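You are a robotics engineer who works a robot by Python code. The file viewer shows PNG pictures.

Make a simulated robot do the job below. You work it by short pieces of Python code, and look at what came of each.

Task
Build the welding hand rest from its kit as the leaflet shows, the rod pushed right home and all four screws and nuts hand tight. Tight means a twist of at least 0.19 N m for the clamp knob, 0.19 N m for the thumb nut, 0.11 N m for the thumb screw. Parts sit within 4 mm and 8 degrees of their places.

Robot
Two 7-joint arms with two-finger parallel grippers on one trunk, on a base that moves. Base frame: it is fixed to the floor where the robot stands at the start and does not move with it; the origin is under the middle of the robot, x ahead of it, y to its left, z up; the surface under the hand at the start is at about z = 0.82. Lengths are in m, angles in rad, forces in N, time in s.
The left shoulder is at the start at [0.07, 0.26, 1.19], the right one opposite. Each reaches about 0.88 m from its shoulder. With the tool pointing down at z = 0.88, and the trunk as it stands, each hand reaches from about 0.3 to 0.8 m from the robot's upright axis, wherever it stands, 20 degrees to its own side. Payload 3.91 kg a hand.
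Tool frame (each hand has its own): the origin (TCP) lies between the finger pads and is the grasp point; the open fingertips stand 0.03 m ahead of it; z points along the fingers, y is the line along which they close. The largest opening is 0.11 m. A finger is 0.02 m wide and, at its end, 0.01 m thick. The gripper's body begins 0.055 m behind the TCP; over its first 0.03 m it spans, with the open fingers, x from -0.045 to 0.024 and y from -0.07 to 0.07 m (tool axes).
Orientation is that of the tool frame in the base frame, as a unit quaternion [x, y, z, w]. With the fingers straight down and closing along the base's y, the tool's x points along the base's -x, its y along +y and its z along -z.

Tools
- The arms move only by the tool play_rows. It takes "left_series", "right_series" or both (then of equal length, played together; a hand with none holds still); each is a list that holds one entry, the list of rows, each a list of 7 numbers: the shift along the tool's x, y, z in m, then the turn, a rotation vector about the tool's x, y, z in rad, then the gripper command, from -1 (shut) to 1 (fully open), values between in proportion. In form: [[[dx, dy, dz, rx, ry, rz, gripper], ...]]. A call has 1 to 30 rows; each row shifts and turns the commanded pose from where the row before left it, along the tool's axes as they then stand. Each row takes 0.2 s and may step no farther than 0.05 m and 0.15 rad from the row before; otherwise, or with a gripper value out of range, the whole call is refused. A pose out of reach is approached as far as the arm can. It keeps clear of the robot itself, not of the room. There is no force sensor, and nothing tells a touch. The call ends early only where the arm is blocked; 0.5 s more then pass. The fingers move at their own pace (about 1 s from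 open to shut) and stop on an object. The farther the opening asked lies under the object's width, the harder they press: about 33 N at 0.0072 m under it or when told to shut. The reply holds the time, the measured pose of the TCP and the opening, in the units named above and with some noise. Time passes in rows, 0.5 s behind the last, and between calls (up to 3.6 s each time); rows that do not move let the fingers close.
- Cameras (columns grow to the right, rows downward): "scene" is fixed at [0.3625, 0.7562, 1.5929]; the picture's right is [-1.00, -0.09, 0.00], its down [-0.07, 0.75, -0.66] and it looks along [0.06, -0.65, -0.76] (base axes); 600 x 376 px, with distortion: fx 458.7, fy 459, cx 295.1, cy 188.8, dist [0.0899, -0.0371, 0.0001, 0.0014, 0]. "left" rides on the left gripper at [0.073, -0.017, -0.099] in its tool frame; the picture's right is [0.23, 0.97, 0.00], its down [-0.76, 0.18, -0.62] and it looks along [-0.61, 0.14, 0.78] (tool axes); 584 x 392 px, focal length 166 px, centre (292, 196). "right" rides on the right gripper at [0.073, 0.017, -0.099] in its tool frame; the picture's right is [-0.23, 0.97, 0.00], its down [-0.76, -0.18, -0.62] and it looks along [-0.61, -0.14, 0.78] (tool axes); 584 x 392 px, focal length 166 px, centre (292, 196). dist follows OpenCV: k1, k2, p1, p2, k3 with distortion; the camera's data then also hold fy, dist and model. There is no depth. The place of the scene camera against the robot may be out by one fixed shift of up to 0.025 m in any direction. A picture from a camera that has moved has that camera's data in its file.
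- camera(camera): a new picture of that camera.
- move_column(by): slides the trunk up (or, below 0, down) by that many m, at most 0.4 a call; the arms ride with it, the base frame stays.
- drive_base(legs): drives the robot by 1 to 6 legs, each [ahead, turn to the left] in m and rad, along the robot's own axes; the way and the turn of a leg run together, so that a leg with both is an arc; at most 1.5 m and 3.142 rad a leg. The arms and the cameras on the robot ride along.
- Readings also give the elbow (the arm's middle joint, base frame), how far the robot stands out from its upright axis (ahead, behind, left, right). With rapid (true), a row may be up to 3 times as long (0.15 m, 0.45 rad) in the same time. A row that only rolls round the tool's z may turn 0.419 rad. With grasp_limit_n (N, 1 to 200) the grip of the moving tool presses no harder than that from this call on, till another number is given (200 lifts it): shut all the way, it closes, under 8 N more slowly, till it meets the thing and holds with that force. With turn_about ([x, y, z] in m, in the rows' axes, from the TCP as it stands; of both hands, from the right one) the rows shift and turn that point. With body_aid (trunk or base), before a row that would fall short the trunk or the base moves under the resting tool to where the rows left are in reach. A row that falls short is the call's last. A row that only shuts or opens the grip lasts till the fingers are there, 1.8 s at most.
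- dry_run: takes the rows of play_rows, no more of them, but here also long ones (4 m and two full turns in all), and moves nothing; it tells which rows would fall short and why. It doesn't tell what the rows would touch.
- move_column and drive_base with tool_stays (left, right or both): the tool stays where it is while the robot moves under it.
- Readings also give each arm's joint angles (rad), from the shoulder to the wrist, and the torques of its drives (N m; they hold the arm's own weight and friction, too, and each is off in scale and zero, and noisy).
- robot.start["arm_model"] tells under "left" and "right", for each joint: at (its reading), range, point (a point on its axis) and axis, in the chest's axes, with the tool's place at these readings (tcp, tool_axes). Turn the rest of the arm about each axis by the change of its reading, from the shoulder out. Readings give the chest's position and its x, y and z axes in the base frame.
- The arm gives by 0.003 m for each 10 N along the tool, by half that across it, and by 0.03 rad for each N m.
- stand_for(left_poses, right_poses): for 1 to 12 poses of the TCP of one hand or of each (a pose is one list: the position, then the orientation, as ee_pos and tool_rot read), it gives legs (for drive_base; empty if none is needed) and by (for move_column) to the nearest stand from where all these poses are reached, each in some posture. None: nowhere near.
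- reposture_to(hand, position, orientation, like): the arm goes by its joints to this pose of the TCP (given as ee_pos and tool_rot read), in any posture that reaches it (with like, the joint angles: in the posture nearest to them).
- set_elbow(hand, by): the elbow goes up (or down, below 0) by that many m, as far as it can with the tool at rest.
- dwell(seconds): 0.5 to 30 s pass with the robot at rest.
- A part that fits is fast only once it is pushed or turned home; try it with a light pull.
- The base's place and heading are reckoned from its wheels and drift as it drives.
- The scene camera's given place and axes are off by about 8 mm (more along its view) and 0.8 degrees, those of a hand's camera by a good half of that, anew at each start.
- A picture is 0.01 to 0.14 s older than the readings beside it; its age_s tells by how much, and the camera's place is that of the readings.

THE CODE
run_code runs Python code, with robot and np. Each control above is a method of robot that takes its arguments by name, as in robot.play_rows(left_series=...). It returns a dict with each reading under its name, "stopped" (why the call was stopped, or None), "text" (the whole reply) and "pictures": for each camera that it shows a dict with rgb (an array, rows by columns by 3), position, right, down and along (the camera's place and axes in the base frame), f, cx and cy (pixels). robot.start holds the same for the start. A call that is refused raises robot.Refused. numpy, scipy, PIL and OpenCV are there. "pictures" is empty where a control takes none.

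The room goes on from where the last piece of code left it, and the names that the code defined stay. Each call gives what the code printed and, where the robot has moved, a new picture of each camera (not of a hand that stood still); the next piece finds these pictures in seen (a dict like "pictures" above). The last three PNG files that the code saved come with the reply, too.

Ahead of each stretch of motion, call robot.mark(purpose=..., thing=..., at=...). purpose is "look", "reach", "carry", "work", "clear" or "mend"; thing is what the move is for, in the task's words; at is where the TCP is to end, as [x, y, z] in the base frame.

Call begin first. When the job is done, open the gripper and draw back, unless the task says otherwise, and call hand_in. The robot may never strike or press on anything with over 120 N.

Request:
begin()

```text
The code runs in /workdir/runs/start0.
clock: 0.0
left_ee_pos: [0.5411, 0.3278, 1.1506]
left_tool_rot: [0.0, 1.0, -0.001, 0.0]
left_finger_gap: 0.11
left_joint angles: [2.33, 0.565, -2.162, 1.557, -1.459, 0.621, 2.407]
left_joint torques: [18.77, -4.43, 4.63, -5.77, 0.44, -0.14, -0.17]
left_elbow: [0.3248, 0.4419, 1.4065]
right_ee_pos: [0.3776, -0.0891, 1.1317]
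right_tool_rot: [0.001, 1.0, 0.0, 0.0]
right_finger_gap: 0.1099
right_joint angles: [2.129, 0.278, -1.466, 2.162, -1.459, 0.585, -2.765]
right_joint torques: [17.48, 1.26, 5.76, -4.8, -0.31, -0.15, -0.14]
right_elbow: [0.3808, -0.3337, 1.392]
trunk travel left (down, up): [-0.7, 0.24]
robot x, y, heading: [0.004, 0.0044, -0.002]
stands out: [0.596, 0.284, 0.525, 0.401]
chest position: [-0.001, -0.0009, 1.19]
chest axes: [[1.0, 0.0, -0.0002], [0.0, 1.0, -0.0001], [0.0002, 0.0001, 1.0]]
at 0 s; pictures: scene, right, left
```

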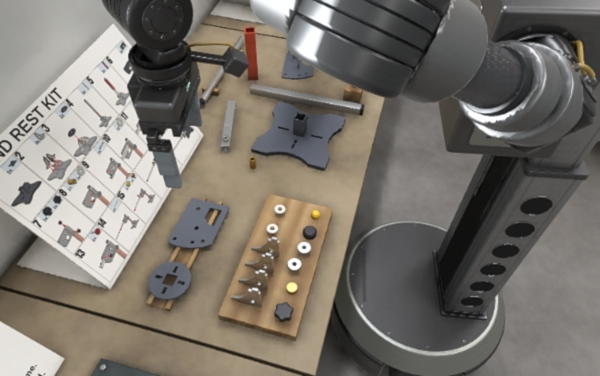

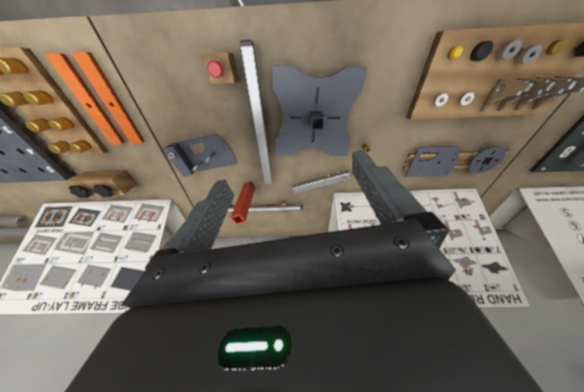

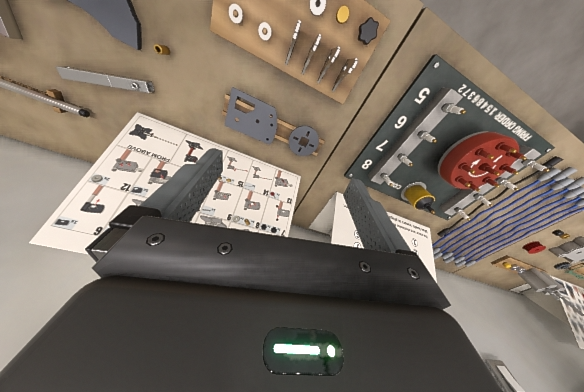

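```python
import cv2, numpy as np, os
from PIL import Image
print(robot.start.keys())
P=robot.start['pictures']
for k,v in P.items():
    print(k,{a:(b if a!='rgb' else b.shape) for a,b in v.items()})
def up(img,box=None,s=3,name='a.png'):
    if box: img=img[box[1]:box[3],box[0]:box[2]]
    o=cv2.resize(img,None,fx=s,fy=s,interpolation=cv2.INTER_CUBIC)
    Image.fromarray(o).save(name)
up(P['scene']['rgb'],(0,0,400,376),3,'s.png')
up(P['right']['rgb'],None,2.5,'r.png')
up(P['left']['rgb'],None,2.5,'l.png')
print(robot.start['arm_model'])
print(os.listdir('.'))
```

```text
dict_keys(['stopped', 'text', 'clock', 'left_ee_pos', 'left_tool_rot', 'left_finger_gap', 'left_joint angles', 'left_joint torques', 'left_elbow', 'right_ee_pos', 'right_tool_rot', 'right_finger_gap', 'right_joint angles', 'right_joint torques', 'right_elbow', 'trunk travel left (down, up)', 'robot x, y, heading', 'stands out', 'chest position', 'chest axes', 'pictures', 'arm_model'])
scene {'position': array([0.3625, 0.7562, 1.5929]), 'right': array([-0.9963, -0.0865,  0.    ]), 'down': array([-0.0654,  0.7526, -0.6552]), 'along': array([ 0.0567, -0.6527, -0.7555]), 'f': 458.7, 'cx': 295.1, 'cy': 188.8, 'fy': 459.0, 'dist': array([ 0.0899, -0.0371,  0.0001,  0.0014,  0.    ]), 'model': 'radial', 'age_s': 0.033, 'rgb': (376, 600, 3)}
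right {'position': array([ 0.3025, -0.0719,  1.2293]), 'right': array([0.226 , 0.9741, 0.0012]), 'down': array([ 0.7624, -0.1776,  0.6222]), 'along': array([ 0.6063, -0.1396, -0.7829]), 'f': 166.5, 'cx': 292.0, 'cy': 196.0, 'age_s': 0.045, 'rgb': (392, 584, 3)}
left {'position': array([0.4694, 0.3102, 1.2505]), 'right': array([-2.271e-01,  9.739e-01, -2.000e-04]), 'down': array([0.762 , 0.1778, 0.6226]), 'along': array([ 0.6065,  0.1414, -0.7825]), 'f': 166.5, 'cx': 292.0, 'cy': 196.0, 'age_s': 0.031, 'rgb': (392, 584, 3)}
{'left': {'at': [2.33001, 0.56531, -2.16159, 1.55701, -1.45997, 0.62186, 2.40629], 'range': [[-1.15192, 2.96706], [-0.40143, 2.56563], [-2.56563, 2.56563], [0.03491, 2.51327], [-1.46608, 1.46608], [-2.00713, 2.00713], [-3.00197, 3.00197]], 'point': [[0.0698, 0.1877, 0.0001], [0.0698, 0.26, 0.0001], [0.1393, 0.3208, 0.0661], [0.3234, 0.441, 0.2171], [0.5079, 0.2968, 0.2143], [0.5414, 0.3271, 0.1513], [0.5414, 0.3271, 0.0963]], 'axis': [[0.0, -1.0, -0.0001], [-0.6885, -0.0001, 0.7252], [-0.6124, -0.5356, -0.5815], [0.3554, 0.4705, -0.8077], [-0.6027, -0.5452, -0.5827], [-0.6708, 0.7417, -0.0001], [-0.0003, -0.0001, 1.0]], 'slides': [False, False, False, False, False, False, False], 'tcp': [0.5415, 0.3272, -0.0387], 'tool_axes': [[-1.0, 0.0001, -0.0003], [0.0001, 1.0, 0.0001], [0.0003, 0.0001, -1.0]]}, 'right': {'at': [2.12913, 0.27698, -1.46608, 2.16316, -1.45997, 0.58556, -2.7639], 'range': [[-1.15192, 2.96706], [-0.40143, 2.56563], [-2.56563, 2.56563], [0.03491, 2.51327], [-1.46608, 1.46608], [-2.00713, 2.00713], [-3.00197, 3.00197]], 'point': [[0.0698, -0.1879, 0.0001], [0.0698, -0.2603, 0.0001], [0.1624, -0.2913, 0.0579], [0.3839, -0.3341, 0.2001], [0.336, -0.1049, 0.1961], [0.3758, -0.0891, 0.1315], [0.3758, -0.089, 0.0765]], 'axis': [[0.0, -1.0, -0.0001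], [0.5299, 0.0001, -0.8481], [0.8157, -0.2734, 0.5097], [-0.5512, -0.1006, 0.8283], [0.7746, 0.3072, 0.5528], [-0.3692, 0.9294, 0.0007], [0.0, 0.0008, -1.0]], 'slides': [False, False, False, False, False, False, False], 'tcp': [0.3758, -0.0889, -0.0585], 'tool_axes': [[-1.0, -0.0003, 0.0], [-0.0003, 1.0, 0.0008], [0.0, 0.0008, -1.0]]}}
['now.json', '.link', 'r.png', '.new', '.mark', 's.png', '.shown', 'l.png', 'printed.txt', 'pics']
at 0 s; pictures: s.png, r.png, l.png
```

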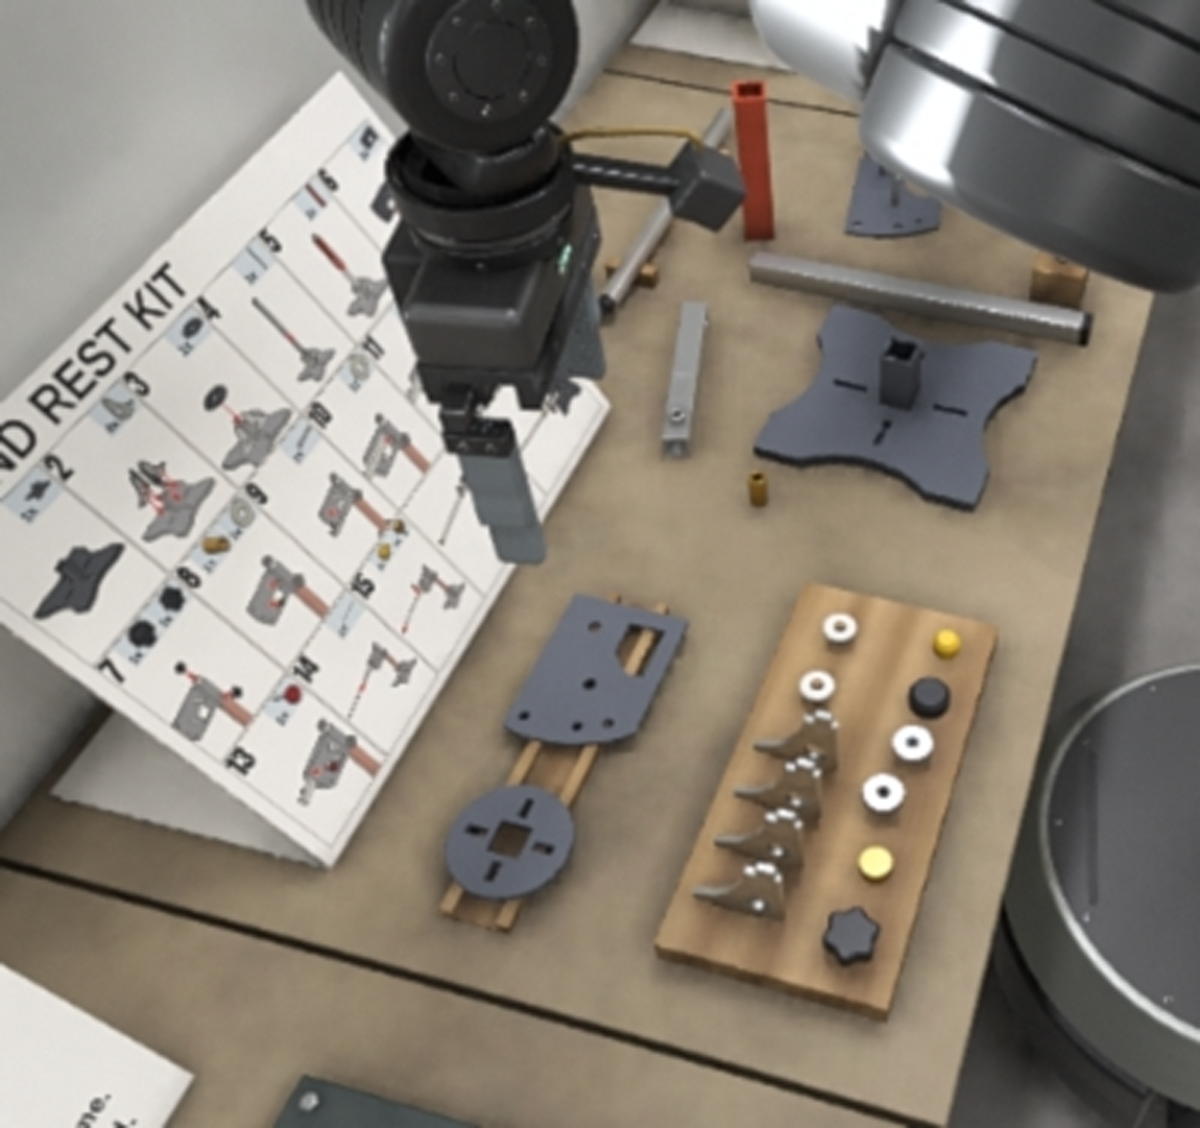

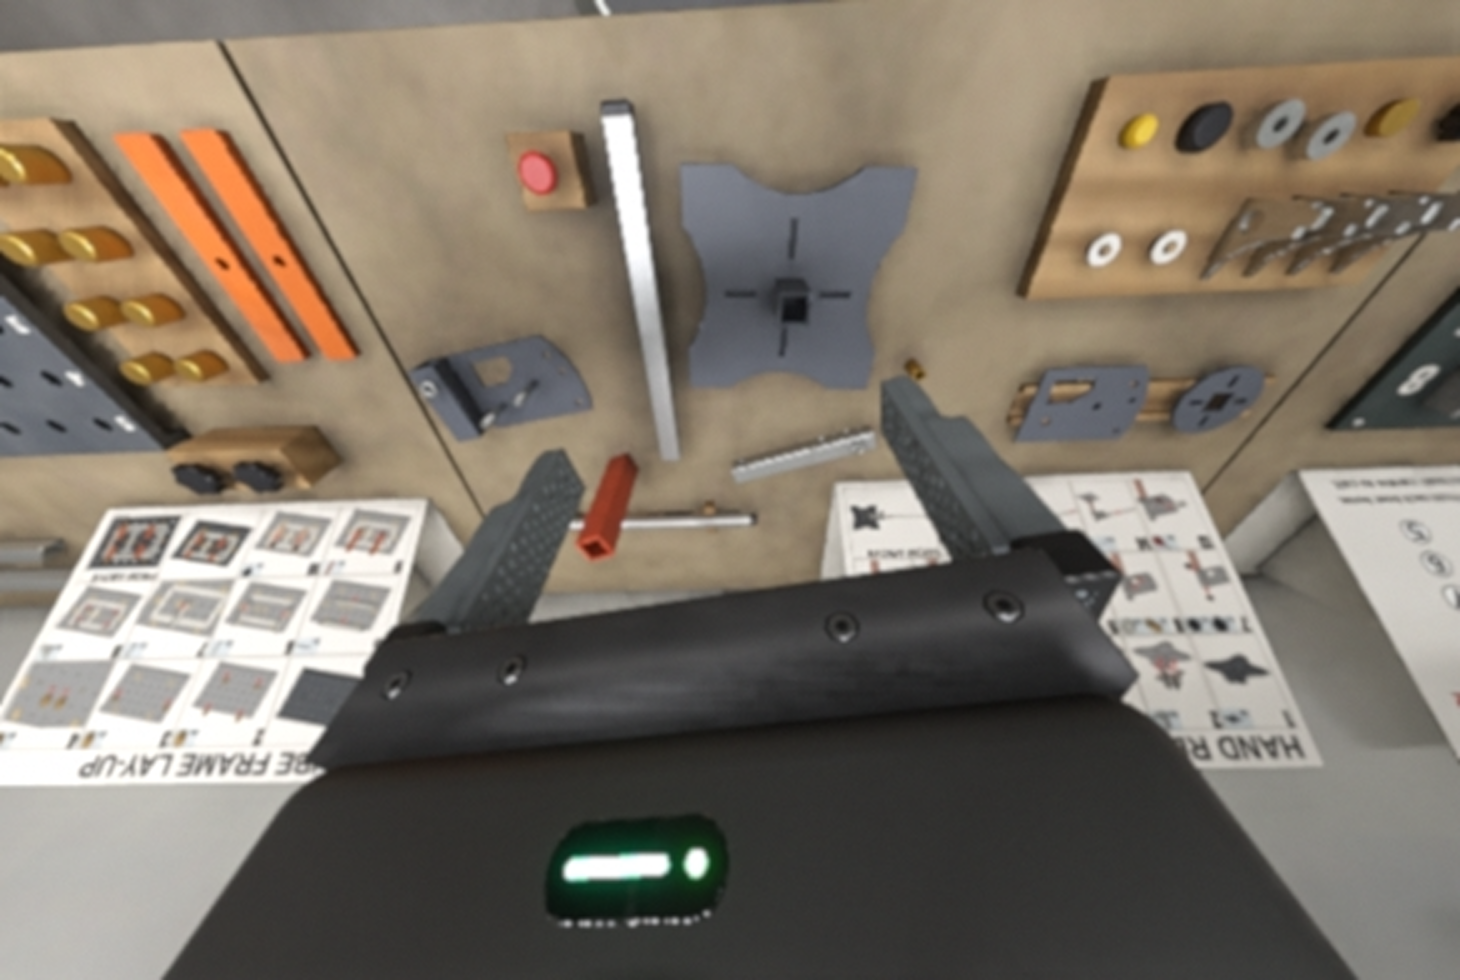

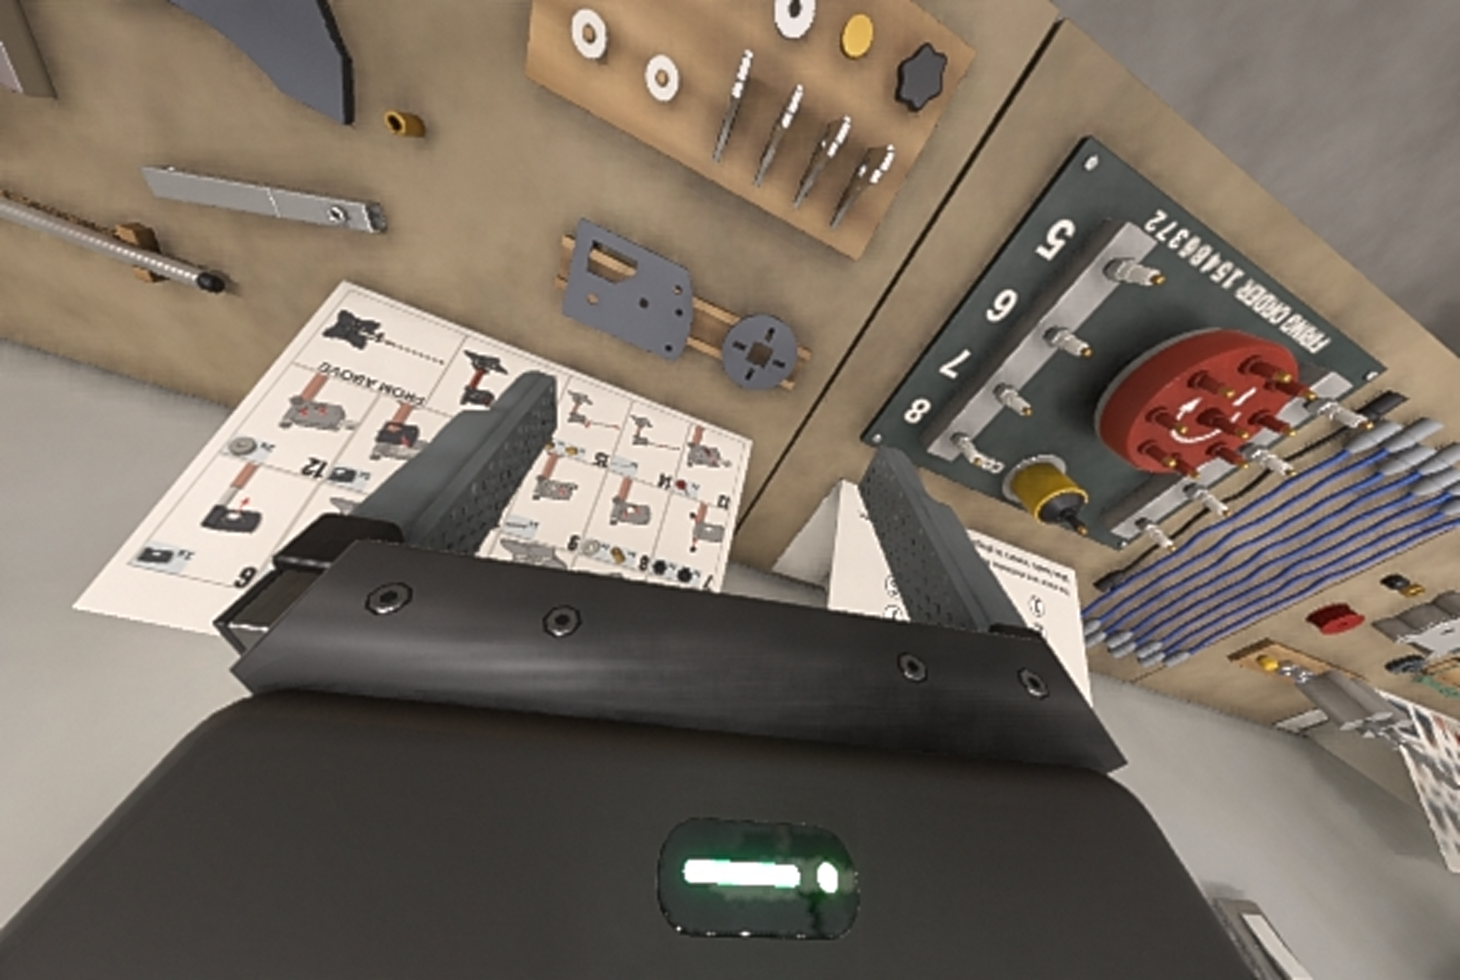

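```python
lib = r'''
import cv2, numpy as np
from PIL import Image
from scipy.spatial.transform import Rotation as Rot
np.set_printoptions(precision=4,suppress=True,linewidth=150)
def A(*a): return np.array(a,float)
def unit(v): v=np.array(v,float); return v/np.linalg.norm(v)
def Rc(c): return np.array([c['right'],c['down'],c['along']],float)
def proj(c,X):
    X=np.asarray(X,float); sh=X.shape[:-1]
    q=(X.reshape(-1,3)-c['position'])@Rc(c).T
    z=np.where(q[:,2]>1e-4,q[:,2],np.nan)
    x=q[:,0]/z;y=q[:,1]/z
    if 'dist' in c:
        k1,k2,p1,p2,k3=c['dist'];r2=x*x+y*y
        g=1+k1*r2+k2*r2*r2+k3*r2**3
        x,y=x*g+2*p1*x*y+p2*(r2+2*x*x),y*g+p1*(r2+2*y*y)+2*p2*x*y
    return np.stack([c['f']*x+c['cx'],c.get('fy',c['f'])*y+c['cy']],-1).reshape(sh+(2,))
def ray(c,uv):
    u,v=uv
    if 'dist' in c:
        K=np.array([[c['f'],0,c['cx']],[0,c['fy'],c['cy']],[0,0,1]])
        x,y=cv2.undistortPoints(np.array([[[u,v]]],float),K,np.array(c['dist']))[0,0]
    else: x,y=(u-c['cx'])/c['f'],(v-c['cy'])/c['f']
    return unit(Rc(c).T@A(x,y,1))
def onz(c,uv,z):
    d=ray(c,uv);p=np.array(c['position']);return p+d*(z-p[2])/d[2]
def onplane(c,uv,p0,n):
    d=ray(c,uv);p=np.array(c['position']);return p+d*((np.array(p0)-p)@n)/(d@n)
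def tri(*obs):
    M=np.zeros((3,3));b=np.zeros(3)
    for c,uv in obs:
        d=ray(c,uv);Q=np.eye(3)-np.outer(d,d);M+=Q;b+=Q@c['position']
    X=np.linalg.solve(M,b)
    return X,[np.round(proj(c,X)-uv,1) for c,uv in obs]
def up(img,box=None,s=3,name='a.png',grid=0,gam=1):
    x0=y0=0
    if box: x0,y0=box[:2]; img=img[box[1]:box[3],box[0]:box[2]]
    o=cv2.resize(np.asarray(img,np.float32),None,fx=s,fy=s,interpolation=cv2.INTER_CUBIC)
    o=(255*(np.clip(o,0,255)/255)**gam).astype(np.uint8)
    if grid:
        for x in range(-(-x0//grid)*grid,x0+img.shape[1],grid):
            X=int((x-x0+.5)*s);cv2.line(o,(X,0),(X,8),(0,255,255),1);cv2.putText(o,str(x),(X+2,20),0,.4,(0,255,255),1)
            for y in range(-(-y0//grid)*grid,y0+img.shape[0],grid):
                cv2.circle(o,(X,int((y-y0+.5)*s)),1,(0,255,255),-1)
        for y in range(-(-y0//grid)*grid,y0+img.shape[0],grid):
            Y=int((y-y0+.5)*s);cv2.line(o,(0,Y),(8,Y),(0,255,255),1);cv2.putText(o,str(y),(10,Y+4),0,.4,(0,255,255),1)
    if name: Image.fromarray(o).save(name)
    return o
def rect(c,o,ex,ey,w,h,res,name=None,gam=1):
    a=np.arange(int(w/res))*res;b=np.arange(int(h/res))*res
    X=np.array(o)+a[None,:,None]*np.array(ex)+b[:,None,None]*np.array(ey)
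    uv=np.nan_to_num(proj(c,X),nan=-99).astype(np.float32)
    im=cv2.remap(np.asarray(c['rgb'],np.float32),uv[...,0],uv[...,1],cv2.INTER_CUBIC)
    im=(255*(np.clip(im,0,255)/255)**gam).astype(np.uint8)
    if name: Image.fromarray(im).save(name)
    return im
def top(c,z,x0,x1,y0,y1,res=.0005,name=None,step=.02,gam=1):
    # picture up = +x, picture left = +y
    im=rect(c,(x1,y1,z),(0,-1,0),(-1,0,0),y1-y0,x1-x0,res,gam=gam)
    if step:
        for x in np.arange(np.ceil(x0/step-1e-9),x1/step)*step:
            r=int(round((x1-x)/res));cv2.putText(im,'%.0f'%(x*1000),(2,r+4),0,.4,(0,255,255),1)
            for y in np.arange(np.ceil(y0/step-1e-9),y1/step)*step:
                cv2.circle(im,(int(round((y1-y)/res)),r),1,(0,255,255),-1)
        for y in np.arange(np.ceil(y0/step-1e-9),y1/step)*step:
            cv2.putText(im,'%.0f'%(y*1000),(int((y1-y)/res)-12,12),0,.4,(0,255,255),1)
    if name: Image.fromarray(im).save(name)
    return im
def save(im,name): Image.fromarray(np.asarray(im,np.uint8)).save(name)
'''
open('lib.py','w').write(lib); exec(lib)
def snap(cam,n=4):
    rs=[robot.camera(camera=cam) for i in range(n)]
    cs=[r['pictures'][cam] for r in rs]
    c=dict(cs[-1]); c['rgb']=np.mean([x['rgb'] for x in cs],0)
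    for k in ['position','right','down','along']: c[k]=np.mean([x[k] for x in cs],0)
    c['r']=rs[-1]; c['rs']=[{k:v for k,v in r.items() if k not in('pictures','text')} for r in rs]
    return c
S0=snap('scene',6);L0=snap('left',6);R0=snap('right',6)
print(S0['r']['text'])
for c in (L0,R0):
    print(np.std([r['left_ee_pos'] for r in c['rs']],0),np.std([r['left_joint torques'] for r in c['rs']],0))
print('leaflet BR',tri((S0,(609/3,405/3)),(L0,(346/2.5,282/2.5)),(R0,(836/2.5,483/2.5))))
print('leaflet BL',tri((S0,(332/3,866/3)),(L0,(753/2.5,440/2.5)),(R0,(1190/2.5,472/2.5))))
print('leaflet TR',tri((S0,(339/3,71/3)),(L0,(73/2.5,607/2.5))))
print('spacer',tri((S0,(758/3,478/3)),(L0,(394/2.5,121/2.5))))
print('disc',tri((S0,(511/3,840/3)),(L0,(759/2.5,353/2.5)),(R0,(1219/2.5,400/2.5))))
print('socket',tri((S0,(901/3,349/3)),(R0,(794/2.5,308/2.5))))
print('redtop',tri((S0,(750/3,89/3)),(R0,(597/2.5,545/2.5))))
top(S0,.82,.25,.8,-.4,.5,.0007,'s.png',.05)
top(R0,.82,.25,.8,-.4,.5,.0007,'r.png',.05)
top(L0,.82,.25,.8,-.4,.5,.0007,'l.png',.05)
```

```text
taken
Traceback (most recent call last):
  File "code2", line 84, in <module>
    print(np.std([r['left_ee_pos'] for r in c['rs']],0),np.std([r['left_joint torques'] for r in c['rs']],0))
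                  ~^^^^^^^^^^^^^^^
KeyError: 'left_ee_pos'
at 0 s; pictures: none, as the robot has not moved
```

```python
print(L0['r'].keys())
print('leaflet BR',tri((S0,(609/3,405/3)),(L0,(346/2.5,282/2.5)),(R0,(836/2.5,483/2.5))))
print('leaflet BL',tri((S0,(332/3,866/3)),(L0,(753/2.5,440/2.5)),(R0,(1190/2.5,472/2.5))))
print('leaflet TR',tri((S0,(339/3,71/3)),(L0,(73/2.5,607/2.5))))
print('spacer',tri((S0,(758/3,478/3)),(L0,(394/2.5,121/2.5))))
print('disc',tri((S0,(511/3,840/3)),(L0,(759/2.5,353/2.5)),(R0,(1219/2.5,400/2.5))))
print('socket',tri((S0,(901/3,349/3)),(R0,(794/2.5,308/2.5))))
print('redtop',tri((S0,(750/3,89/3)),(R0,(597/2.5,545/2.5))))
top(S0,.82,.25,.8,-.4,.5,.0007,'s.png',.05)
top(R0,.82,.25,.8,-.4,.5,.0007,'r.png',.05)
top(L0,.82,.25,.8,-.4,.5,.0007,'l.png',.05)
print(open('now.json').read()[:1500]); print(os.listdir('pics'))
```

```text
dict_keys(['stopped', 'text', 'taken', 'pictures'])
leaflet BR (array([ 0.6363, -0.0182,  0.8426]), [array([5. , 7.6]), array([-5.6,  0.8]), array([0.2, 4.3])])
leaflet BL (array([0.7106, 0.3861, 0.8456]), [array([7. , 6.4]), array([-2.4,  0.7]), array([1.1, 4.1])])
leaflet TR (array([ 0.8209, -0.0997,  1.075 ]), [array([-1.2,  4.5]), array([-9.8,  1.9])])
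spacer (array([0.4977, 0.1307, 0.9502]), [array([ 1.4, -0.3]), array([1.4, 2.8])])
disc (array([0.6083, 0.3646, 0.8539]), [array([6.9, 5.7]), array([-2.7,  0.4]), array([0.9, 5. ])])
socket (array([ 0.4087, -0.0469,  0.9096]), [array([5.1, 2. ]), array([0. , 7.3])])
redtop (array([ 0.5505, -0.2552,  0.9809]), [array([4.4, 6.8]), array([-2. ,  8.2])])
{"scene": "pics/001_scene", "right": "pics/001_right", "left": "pics/001_left"}
['001_scene.png', '014_right.json', '001_right.png', '015_right.json', '016_right.json', '000_scene.png', '000_left.json', '006_scene.png', '018_right.png', '001_right.json', '015_right.png', '000_left.png', '002_scene.png', '008_left.png', '007_scene.png', '010_left.json', '019_right.png', '000_scene.json', '013_left.json', '011_left.png', '005_scene.png', '013_left.png', '008_left.json', '016_right.png', '005_scene.json', '012_left.png', '003_scene.json', '003_scene.png', '000_right.png', '011_left.json', '018_right.json', '001_left.png', '009_left.json', '010_left.png', '006_scene.json', '001_left.json', '014_right.png', '007_scene.json', '019_right.json', '017_right.json', '004_scene.json', '002_scene.json', '009_left.png', '004_scene.png', '012_left.json', '001_scene.json', '000_right.json', '017_right.png']
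at 0 s; pictures: s.png, r.png, l.png
```

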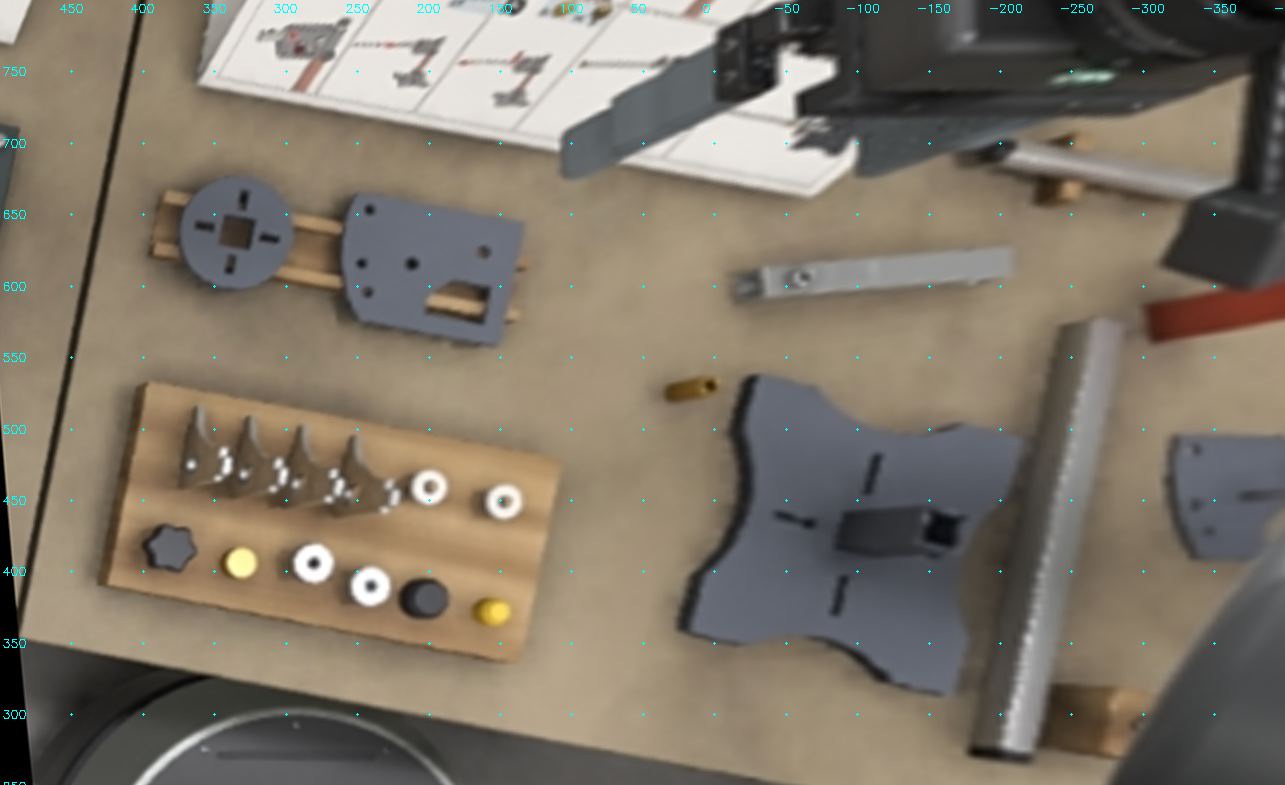

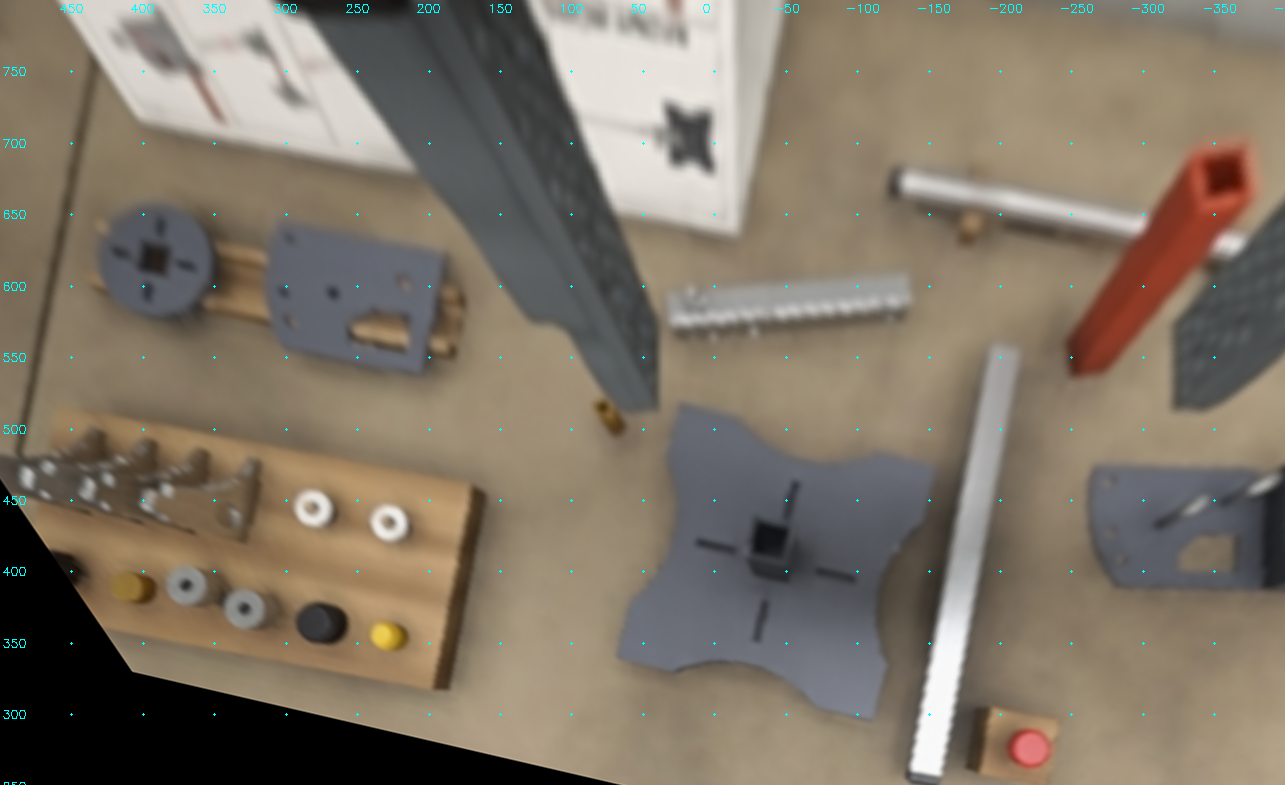

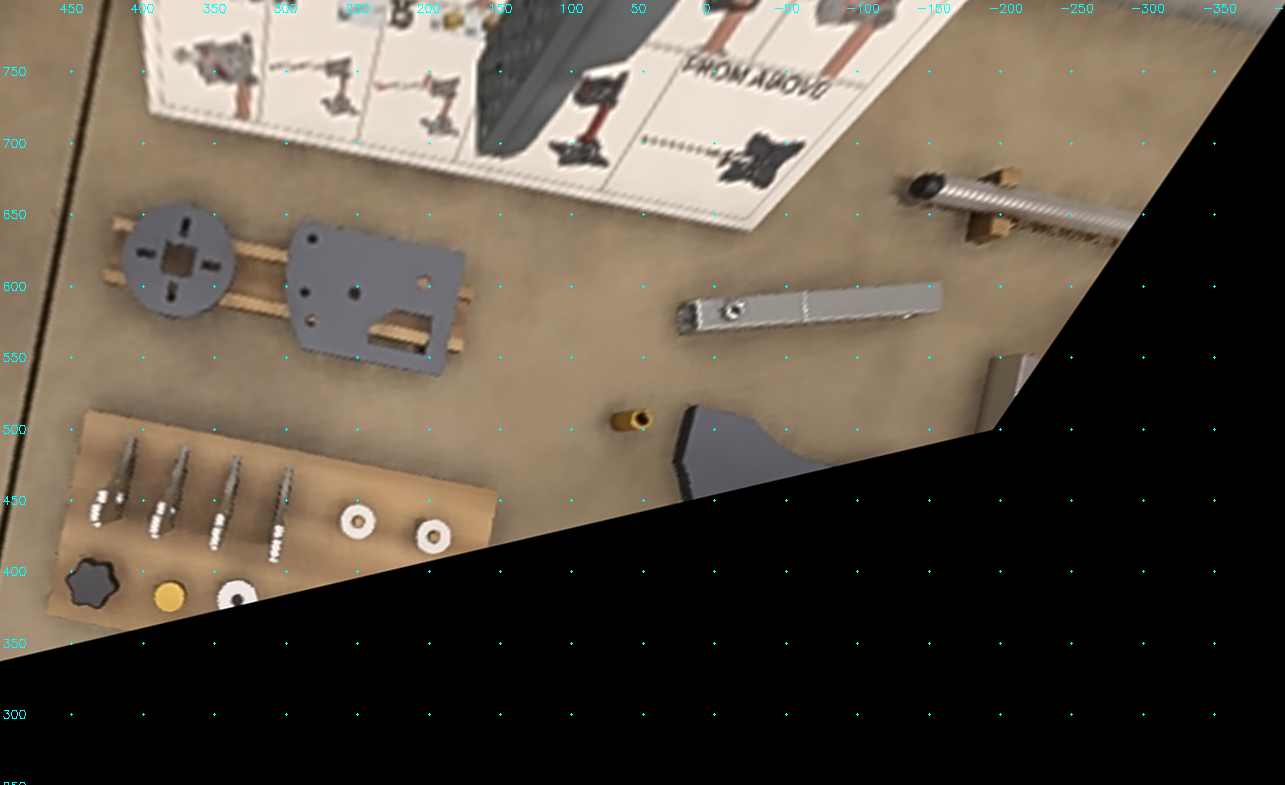

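```python
up(S0['rgb'],(0,10,220,300),4.5,'s.png',grid=20)
up(L0['rgb'],(20,100,310,260),5,'l.png',grid=20)
up(R0['rgb'],(320,180,540,315),6,'r.png',grid=20)
```

```text
at 0 s; pictures: s.png, l.png, r.png
```

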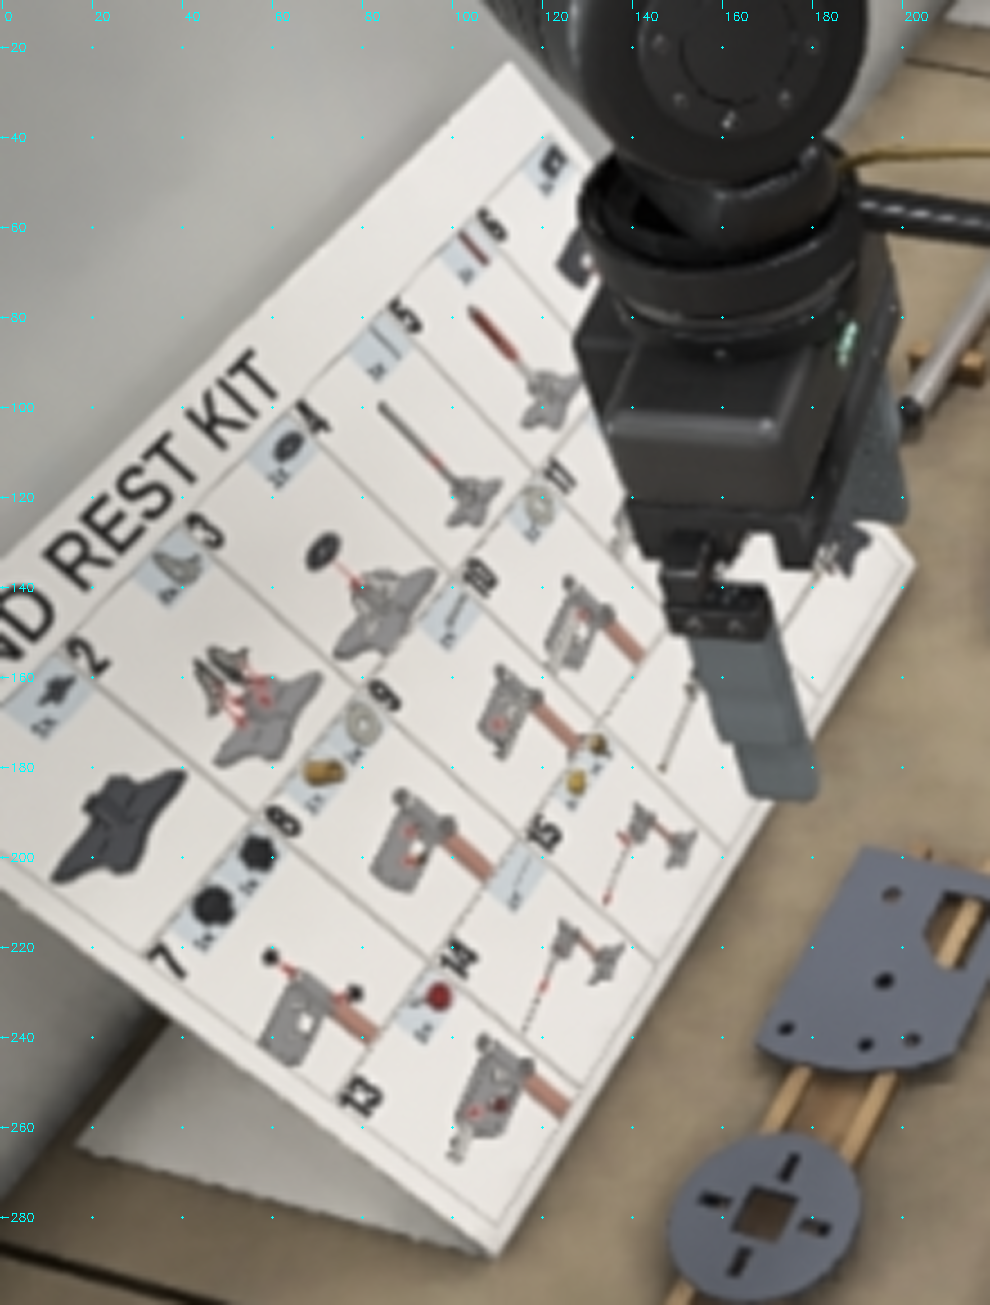

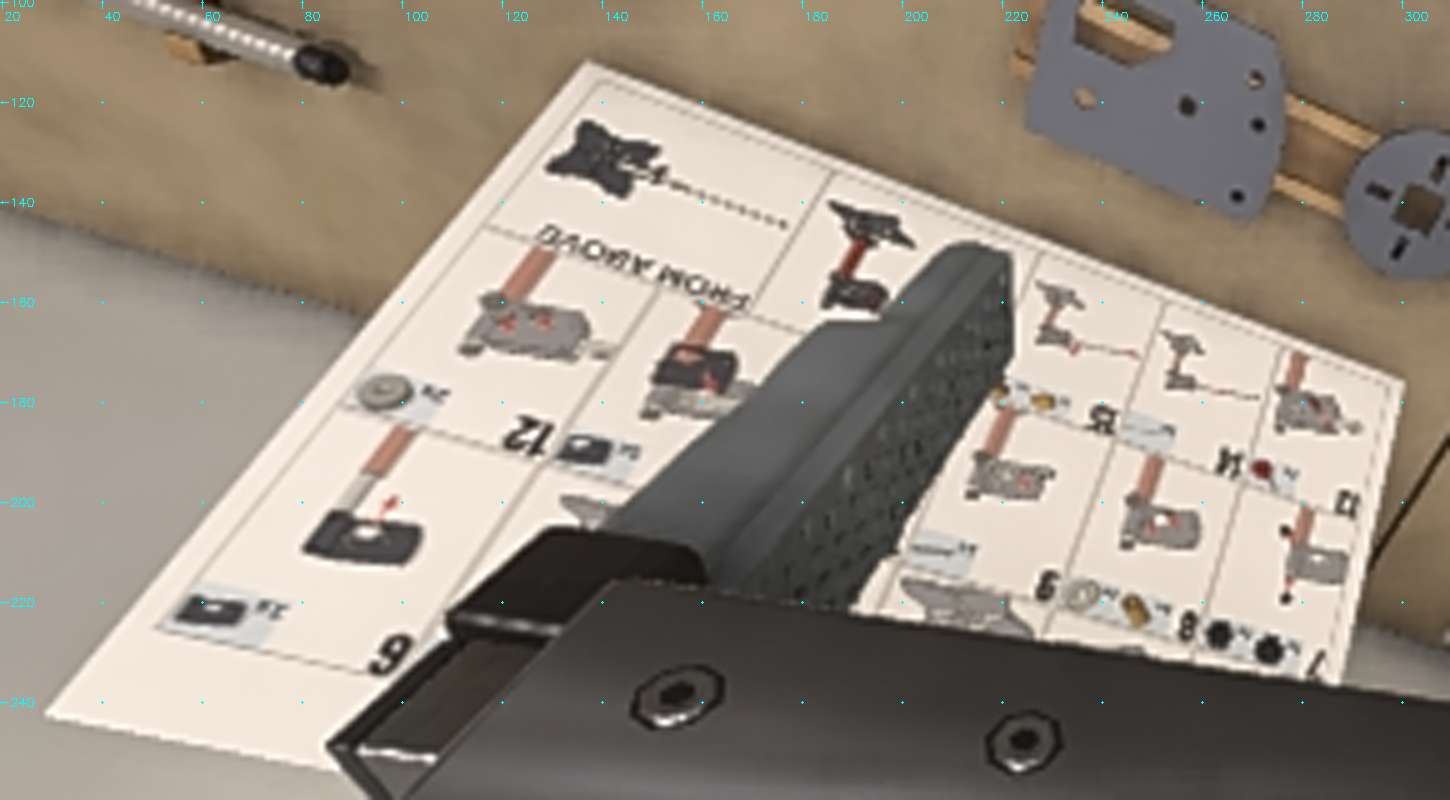

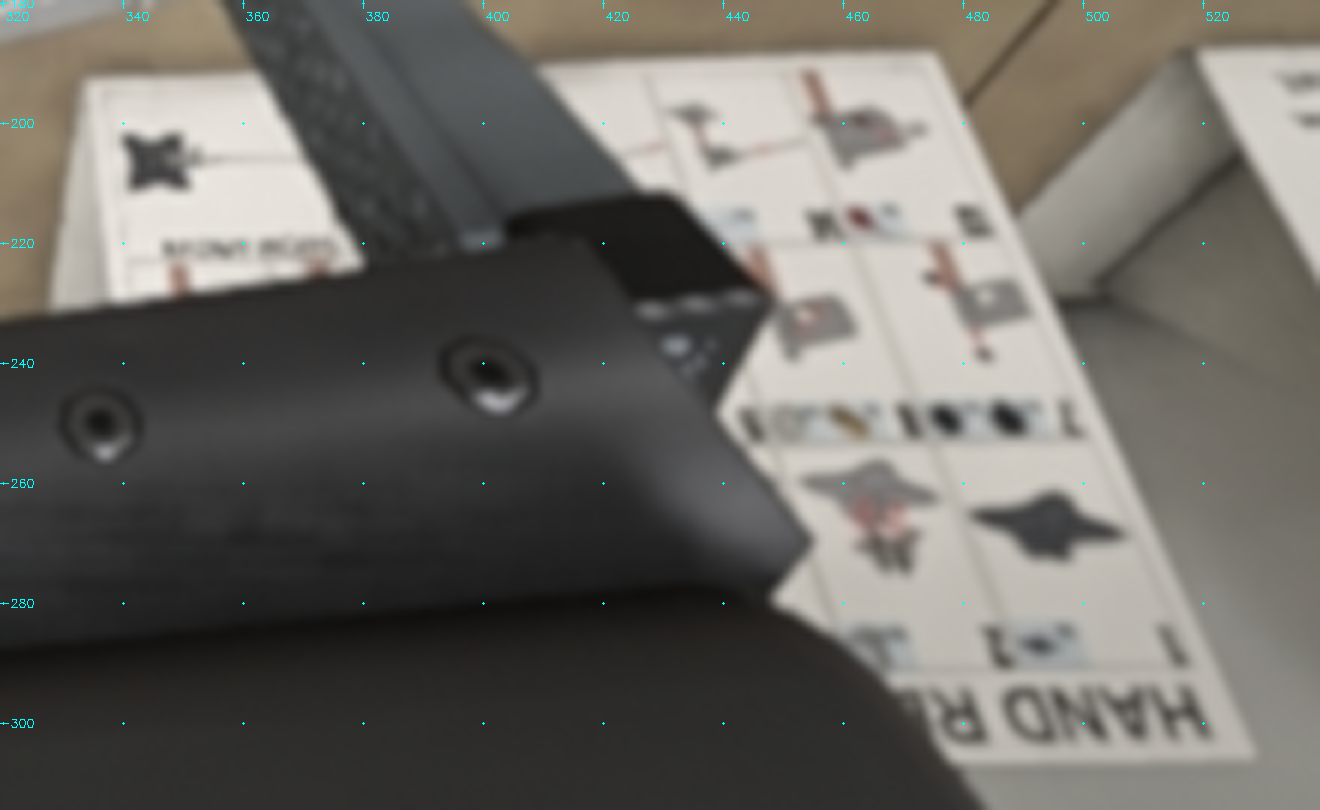

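```python
from scipy.optimize import least_squares
def leaf(p):
    o=p[:3];yaw,tilt,w,h=p[3:7]
    fw=A(np.cos(yaw),np.sin(yaw),0);rt=A(np.sin(yaw),-np.cos(yaw),0)
    upv=fw*np.cos(tilt)+A(0,0,np.sin(tilt))
    return o,o+rt*w,o+upv*h,o+rt*w+upv*h,rt,upv
def res(p):
    BL,BR,TL,TR,_,_=leaf(p)
    return np.concatenate([proj(L0,BR)-(137,111.6),proj(R0,BR)-(334,192.5),proj(L0,BL)-(300.5,175.8),proj(R0,BL)-(475.5,188),proj(L0,TR)-(28.5,242.5),proj(R0,TL)-(528.5,305.5)])
s=least_squares(res,[.72,.39,.82,-.19,.9,.42,.3]);print(s.x,s.fun)
LP=s.x;BL,BR,TL,TR,lrt,lup=leaf(LP);print(BL,BR,TL,TR)
ln=np.cross(lrt,lup);print(ln)
print(np.array([r['position'] for r in [robot.camera(camera='left')['pictures']['left'] for i in range(4)]]))
import time
```

```text
[ 0.7129  0.3945  0.8277 -0.1908  1.0464  0.4209  0.3005] [-0.1988 -1.1021 -0.6824  1.128   0.6134 -1.0722 -0.8125  1.393   0.8714 -1.0674  0.5553  1.9679]
[0.7129 0.3945 0.8277] [ 0.6331 -0.0188  0.8277] [0.8607 0.3659 1.0879] [ 0.7808 -0.0474  1.0879]
[-0.8499  0.1642  0.5007]
[[0.4694 0.3102 1.2505]
 [0.4694 0.3102 1.2505]
 [0.4694 0.3102 1.2505]
 [0.4694 0.3102 1.2505]]
at 0 s; pictures: none, as the robot has not moved
```

```python
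lib2=r'''
CMD={h:dict(p=np.array(robot.start[h+'_ee_pos']),R=Rot.from_quat(robot.start[h+'_tool_rot']).as_matrix(),g=1.0) for h in('left','right')}
LAST=dict(robot.start); LOG=[]
def rv(v): return Rot.from_rotvec(np.array(v,float)).as_matrix()
def lg(R): return Rot.from_matrix(R).as_rotvec()
def Rz(deg): return rv((0,0,np.radians(deg)))
def frame(z,y):
    z=unit(z);y=np.array(y,float);y=unit(y-z*(y@z));return np.column_stack([np.cross(y,z),y,z])
RD=np.diag([-1.,1,-1])
def down(deg): return Rz(deg)@RD
def G(w): return float(np.clip(w/0.055-1,-1,1))
def W(p=None,R=None,w=None,v=.04,a=.13,n=1): return dict(p=p,R=R,w=w,v=v,a=a,n=n)
def poses(h,wps,st=None):
    st=st or CMD[h];p,R,g=st['p'].copy(),st['R'].copy(),st['g'];out=[]
    for k in wps:
        p1=p if k['p'] is None else np.array(k['p'],float);R1=R if k['R'] is None else k['R']
        g1=g if k['w'] is None else G(k['w'])
        r=lg(R.T@R1);n=int(max(k['n'],np.ceil(np.linalg.norm(p1-p)/k['v']-1e-6),np.ceil(np.linalg.norm(r)/k['a']-1e-6)))
        for i in range(1,n+1): out.append((p+(p1-p)*i/n,R@rv(r*i/n),g1))
        p,R,g=p1,R1,g1
    return out
def torows(st,ps):
    p,R=st['p'],st['R'];rows=[]
    for p1,R1,g in ps:
        rows.append([float(x) for x in list(R.T@(p1-p))+list(lg(R.T@R1))+[g]]);p,R=p1,R1
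    return rows
def meas(h,r=None):
    r=r or LAST;return np.array(r[h+'_ee_pos']),Rot.from_quat(r[h+'_tool_rot']).as_matrix()
def report(h):
    p,R=meas(h);c=CMD[h]
    print(h,'t=%.1f'%LAST['clock'],'p',p,'dp mm',np.round((p-c['p'])*1e3,1),'dR deg',np.round(np.degrees(lg(R@c['R'].T)),2),'gap',LAST[h+'_finger_gap'],'q',np.round(LAST[h+'_joint angles'],2),'tq',LAST[h+'_joint torques'],'ch',LAST['chest position'][2])
def took(r):
    global LAST
    LAST=r;LOG.append({k:v for k,v in r.items() if k!='pictures'})
def resync(h):
    p,R=meas(h);CMD[h]['p']=p;CMD[h]['R']=R
def play(PS,quiet=False,**kw):
    n=max(len(v) for v in PS.values())
    PS={h:v+[v[-1]]*(n-len(v)) for h,v in PS.items()}
    for i in range(0,n,30):
        args={h+'_series':[torows(CMD[h],v[i:i+30])] for h,v in PS.items()}
        r=robot.play_rows(**args,**kw);took(r)
        for h,v in PS.items():
            p,R,g=v[i:i+30][-1];CMD[h]=dict(p=p.copy(),R=R.copy(),g=g)
        if r['stopped']:
            print('STOPPED',r['stopped']);print(r['text'])
            for h in PS: report(h)
            raise RuntimeError('stopped')
    if not quiet:
        for h in PS: report(h)
    return r
def go(h,*wps,**kw): return play({h:poses(h,wps)},**kw)
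def dry(h,*wps,st=None):
    ps=poses(h,[dict(k,v=.15,a=.4,n=1) for k in wps],st)
    r=robot.dry_run(**{h+'_series':[torows(CMD[h],ps)]});print(r['text']);return r
def mark(purpose,thing,at): robot.mark(purpose=purpose,thing=thing,at=[float(x) for x in at])
PIC={}
def shot(cam,name,n=3):
    cs=[robot.camera(camera=cam)['pictures'][cam] for i in range(n)]
    c=dict(cs[-1]); c['rgb']=np.mean([x['rgb'] for x in cs],0).astype(np.float32); c['cam']=cam
    c['rd']={k:v for k,v in LAST.items() if k not in('pictures','text','arm_model')}
    if cam!='scene': c['cmd']=dict(CMD[cam])
    PIC[name]=c;return c
'''
open('lib2.py','w').write(lib2);exec(lib2)
for n_,c,cam in(('S0',S0,'scene'),('L0',L0,'left'),('R0',R0,'right')):
    c['cam']=cam;c['rd']={k:v for k,v in LAST.items() if k not in('pictures','text','arm_model')};c.pop('r');c.pop('rs');PIC[n_]=c
Rl=frame(-ln,-lrt)@rv((0,0,np.radians(13)))@rv((0,np.radians(-8),0))
print(Rl, 'cam right',Rl@A(.23,.97,0),lrt)
def lpose(u,v,d=.052): return BL+lrt*u+lup*v+ln*d
for v in(.27,.19,.11):
    p=lpose(.21,v);cp=p+Rl@A(.073,-.017,-.099)
    c=dict(L0,position=cp,right=Rl@A(.227,.974,0),down=Rl@A(-.762,.178,-.6226),along=Rl@A(-.6065,.1414,.7825))
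    print(v,p,cp,(cp-BL)@ln,[np.round(proj(c,lpose(u,vv,0))) for vv in(v-.1,v-.02) for u in(0.01,.41)])
dry('left',W(lpose(.21,.27),Rl),W(lpose(.21,.11)))
```

```text
[[-0.3138  0.2954  0.9024]
 [ 0.2875  0.9353 -0.2062]
 [-0.9049  0.1947 -0.3784]] cam right [ 0.2143  0.9734 -0.0192] [-0.1897 -0.9819  0.    ]
0.27 [0.7616 0.1712 1.0875] [0.6444 0.1967 1.0556] 0.13987690243533069 [array([694., -14.]), array([-66., -11.]), array([530., 137.]), array([ 72., 130.])]
0.19 [0.7223 0.1788 1.0182] [0.6051 0.2043 0.9863] 0.1398769024353307 [array([694., -14.]), array([-66., -11.]), array([530., 137.]), array([ 72., 130.])]
0.11 [0.683  0.1864 0.949 ] [0.5657 0.2119 0.9171] 0.13987690243533074 [array([694., -14.]), array([-66., -11.]), array([530., 137.]), array([ 72., 130.])]
every row is in reach
at 0 s; pictures: scene
```

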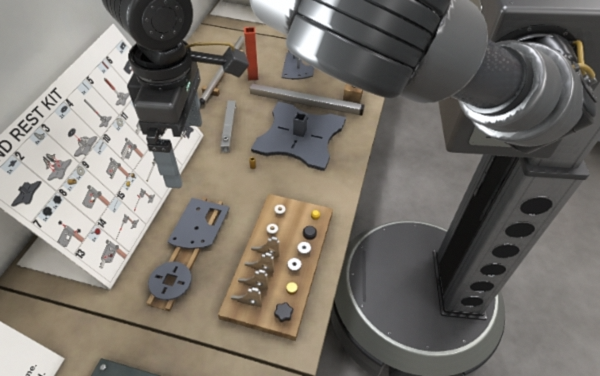

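```python
def leafimg(c,u0,u1,v0,v1,res=.00025,name=None):
    return rect(c,lpose(u0,v1,0),lrt,-lup,u1-u0,v1-v0,res,name)
mark('look','leaflet',lpose(.23,.265))
go('left',W(lpose(.23,.265),Rl))
c=shot('left','Lf1');leafimg(c,0,.42,.16,.3,name='a.png');shot('scene','S1');
```

```text
left t=2.5 p [0.7564 0.1496 1.0839] dp mm [ 1.  -2.4  0.7] dR deg [0.24 0.27 0.27] gap 0.11 q [ 1.9   0.45 -2.12  1.61 -0.38 -0.65  2.11] tq [22.67, 0.14, 6.73, -4.19, 1.69, -0.93, -0.21] ch 1.1903
at 3 s; pictures: scene, left, a.png
```

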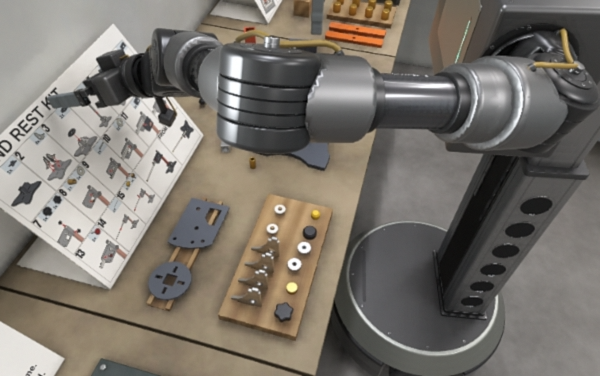

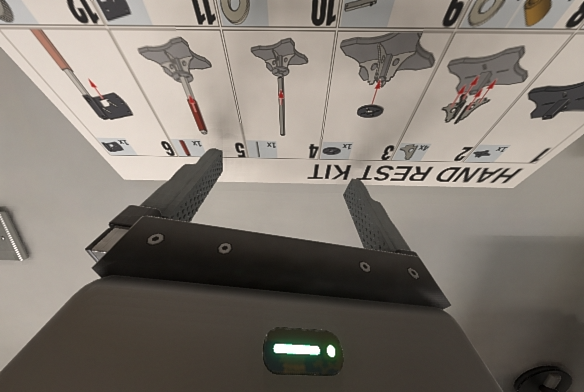

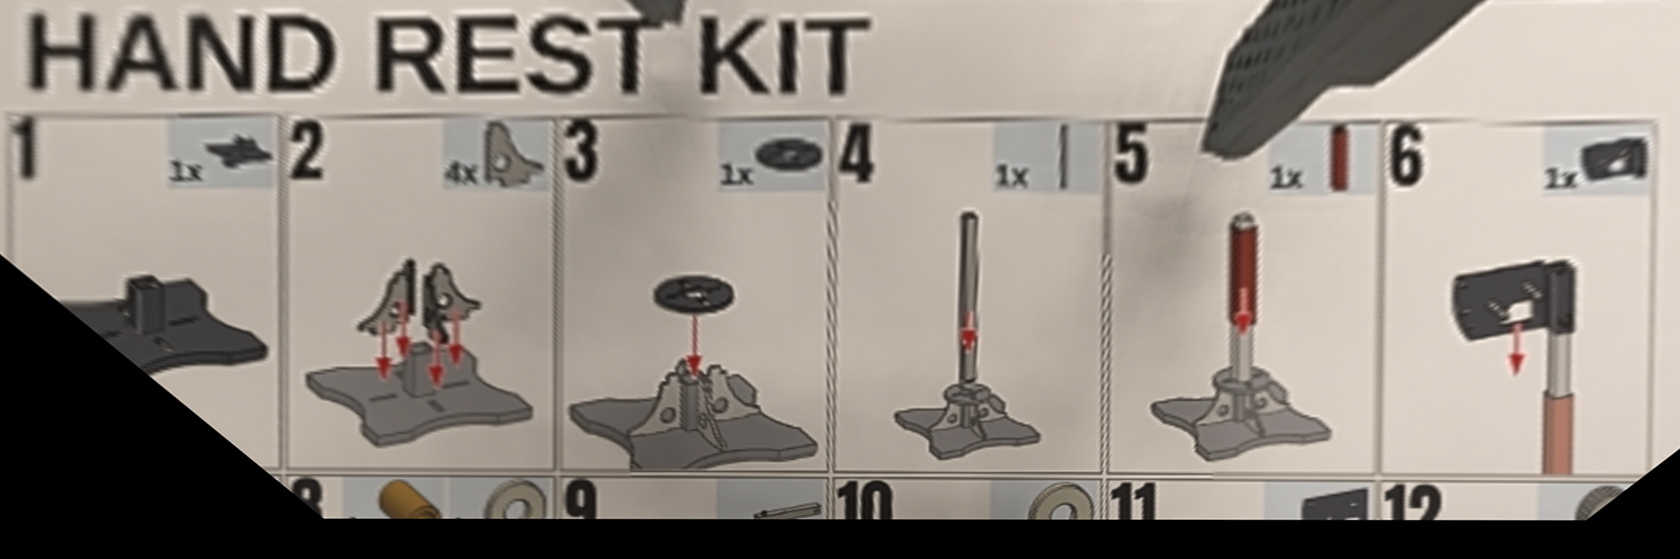

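```python
mark('look','leaflet',lpose(.21,.182,.046))
go('left',W(lpose(.21,.182,.046),Rl))
c=shot('left','Lf2');leafimg(c,0,.21,.085,.19,.000125,name='a.png');leafimg(c,.21,.42,.085,.19,.000125,name='b.png');shot('scene','S2');
```

```text
left t=3.6 p [0.7239 0.18   1.0096] dp mm [0.4 1.5 1.3] dR deg [0.19 0.14 0.09] gap 0.11 q [ 1.76  0.56 -2.15  1.73 -0.18 -0.78  1.92] tq [21.81, -0.83, 6.58, -2.86, 1.82, -0.65, -0.15] ch 1.188
at 4 s; pictures: scene, left, a.png, b.png
```

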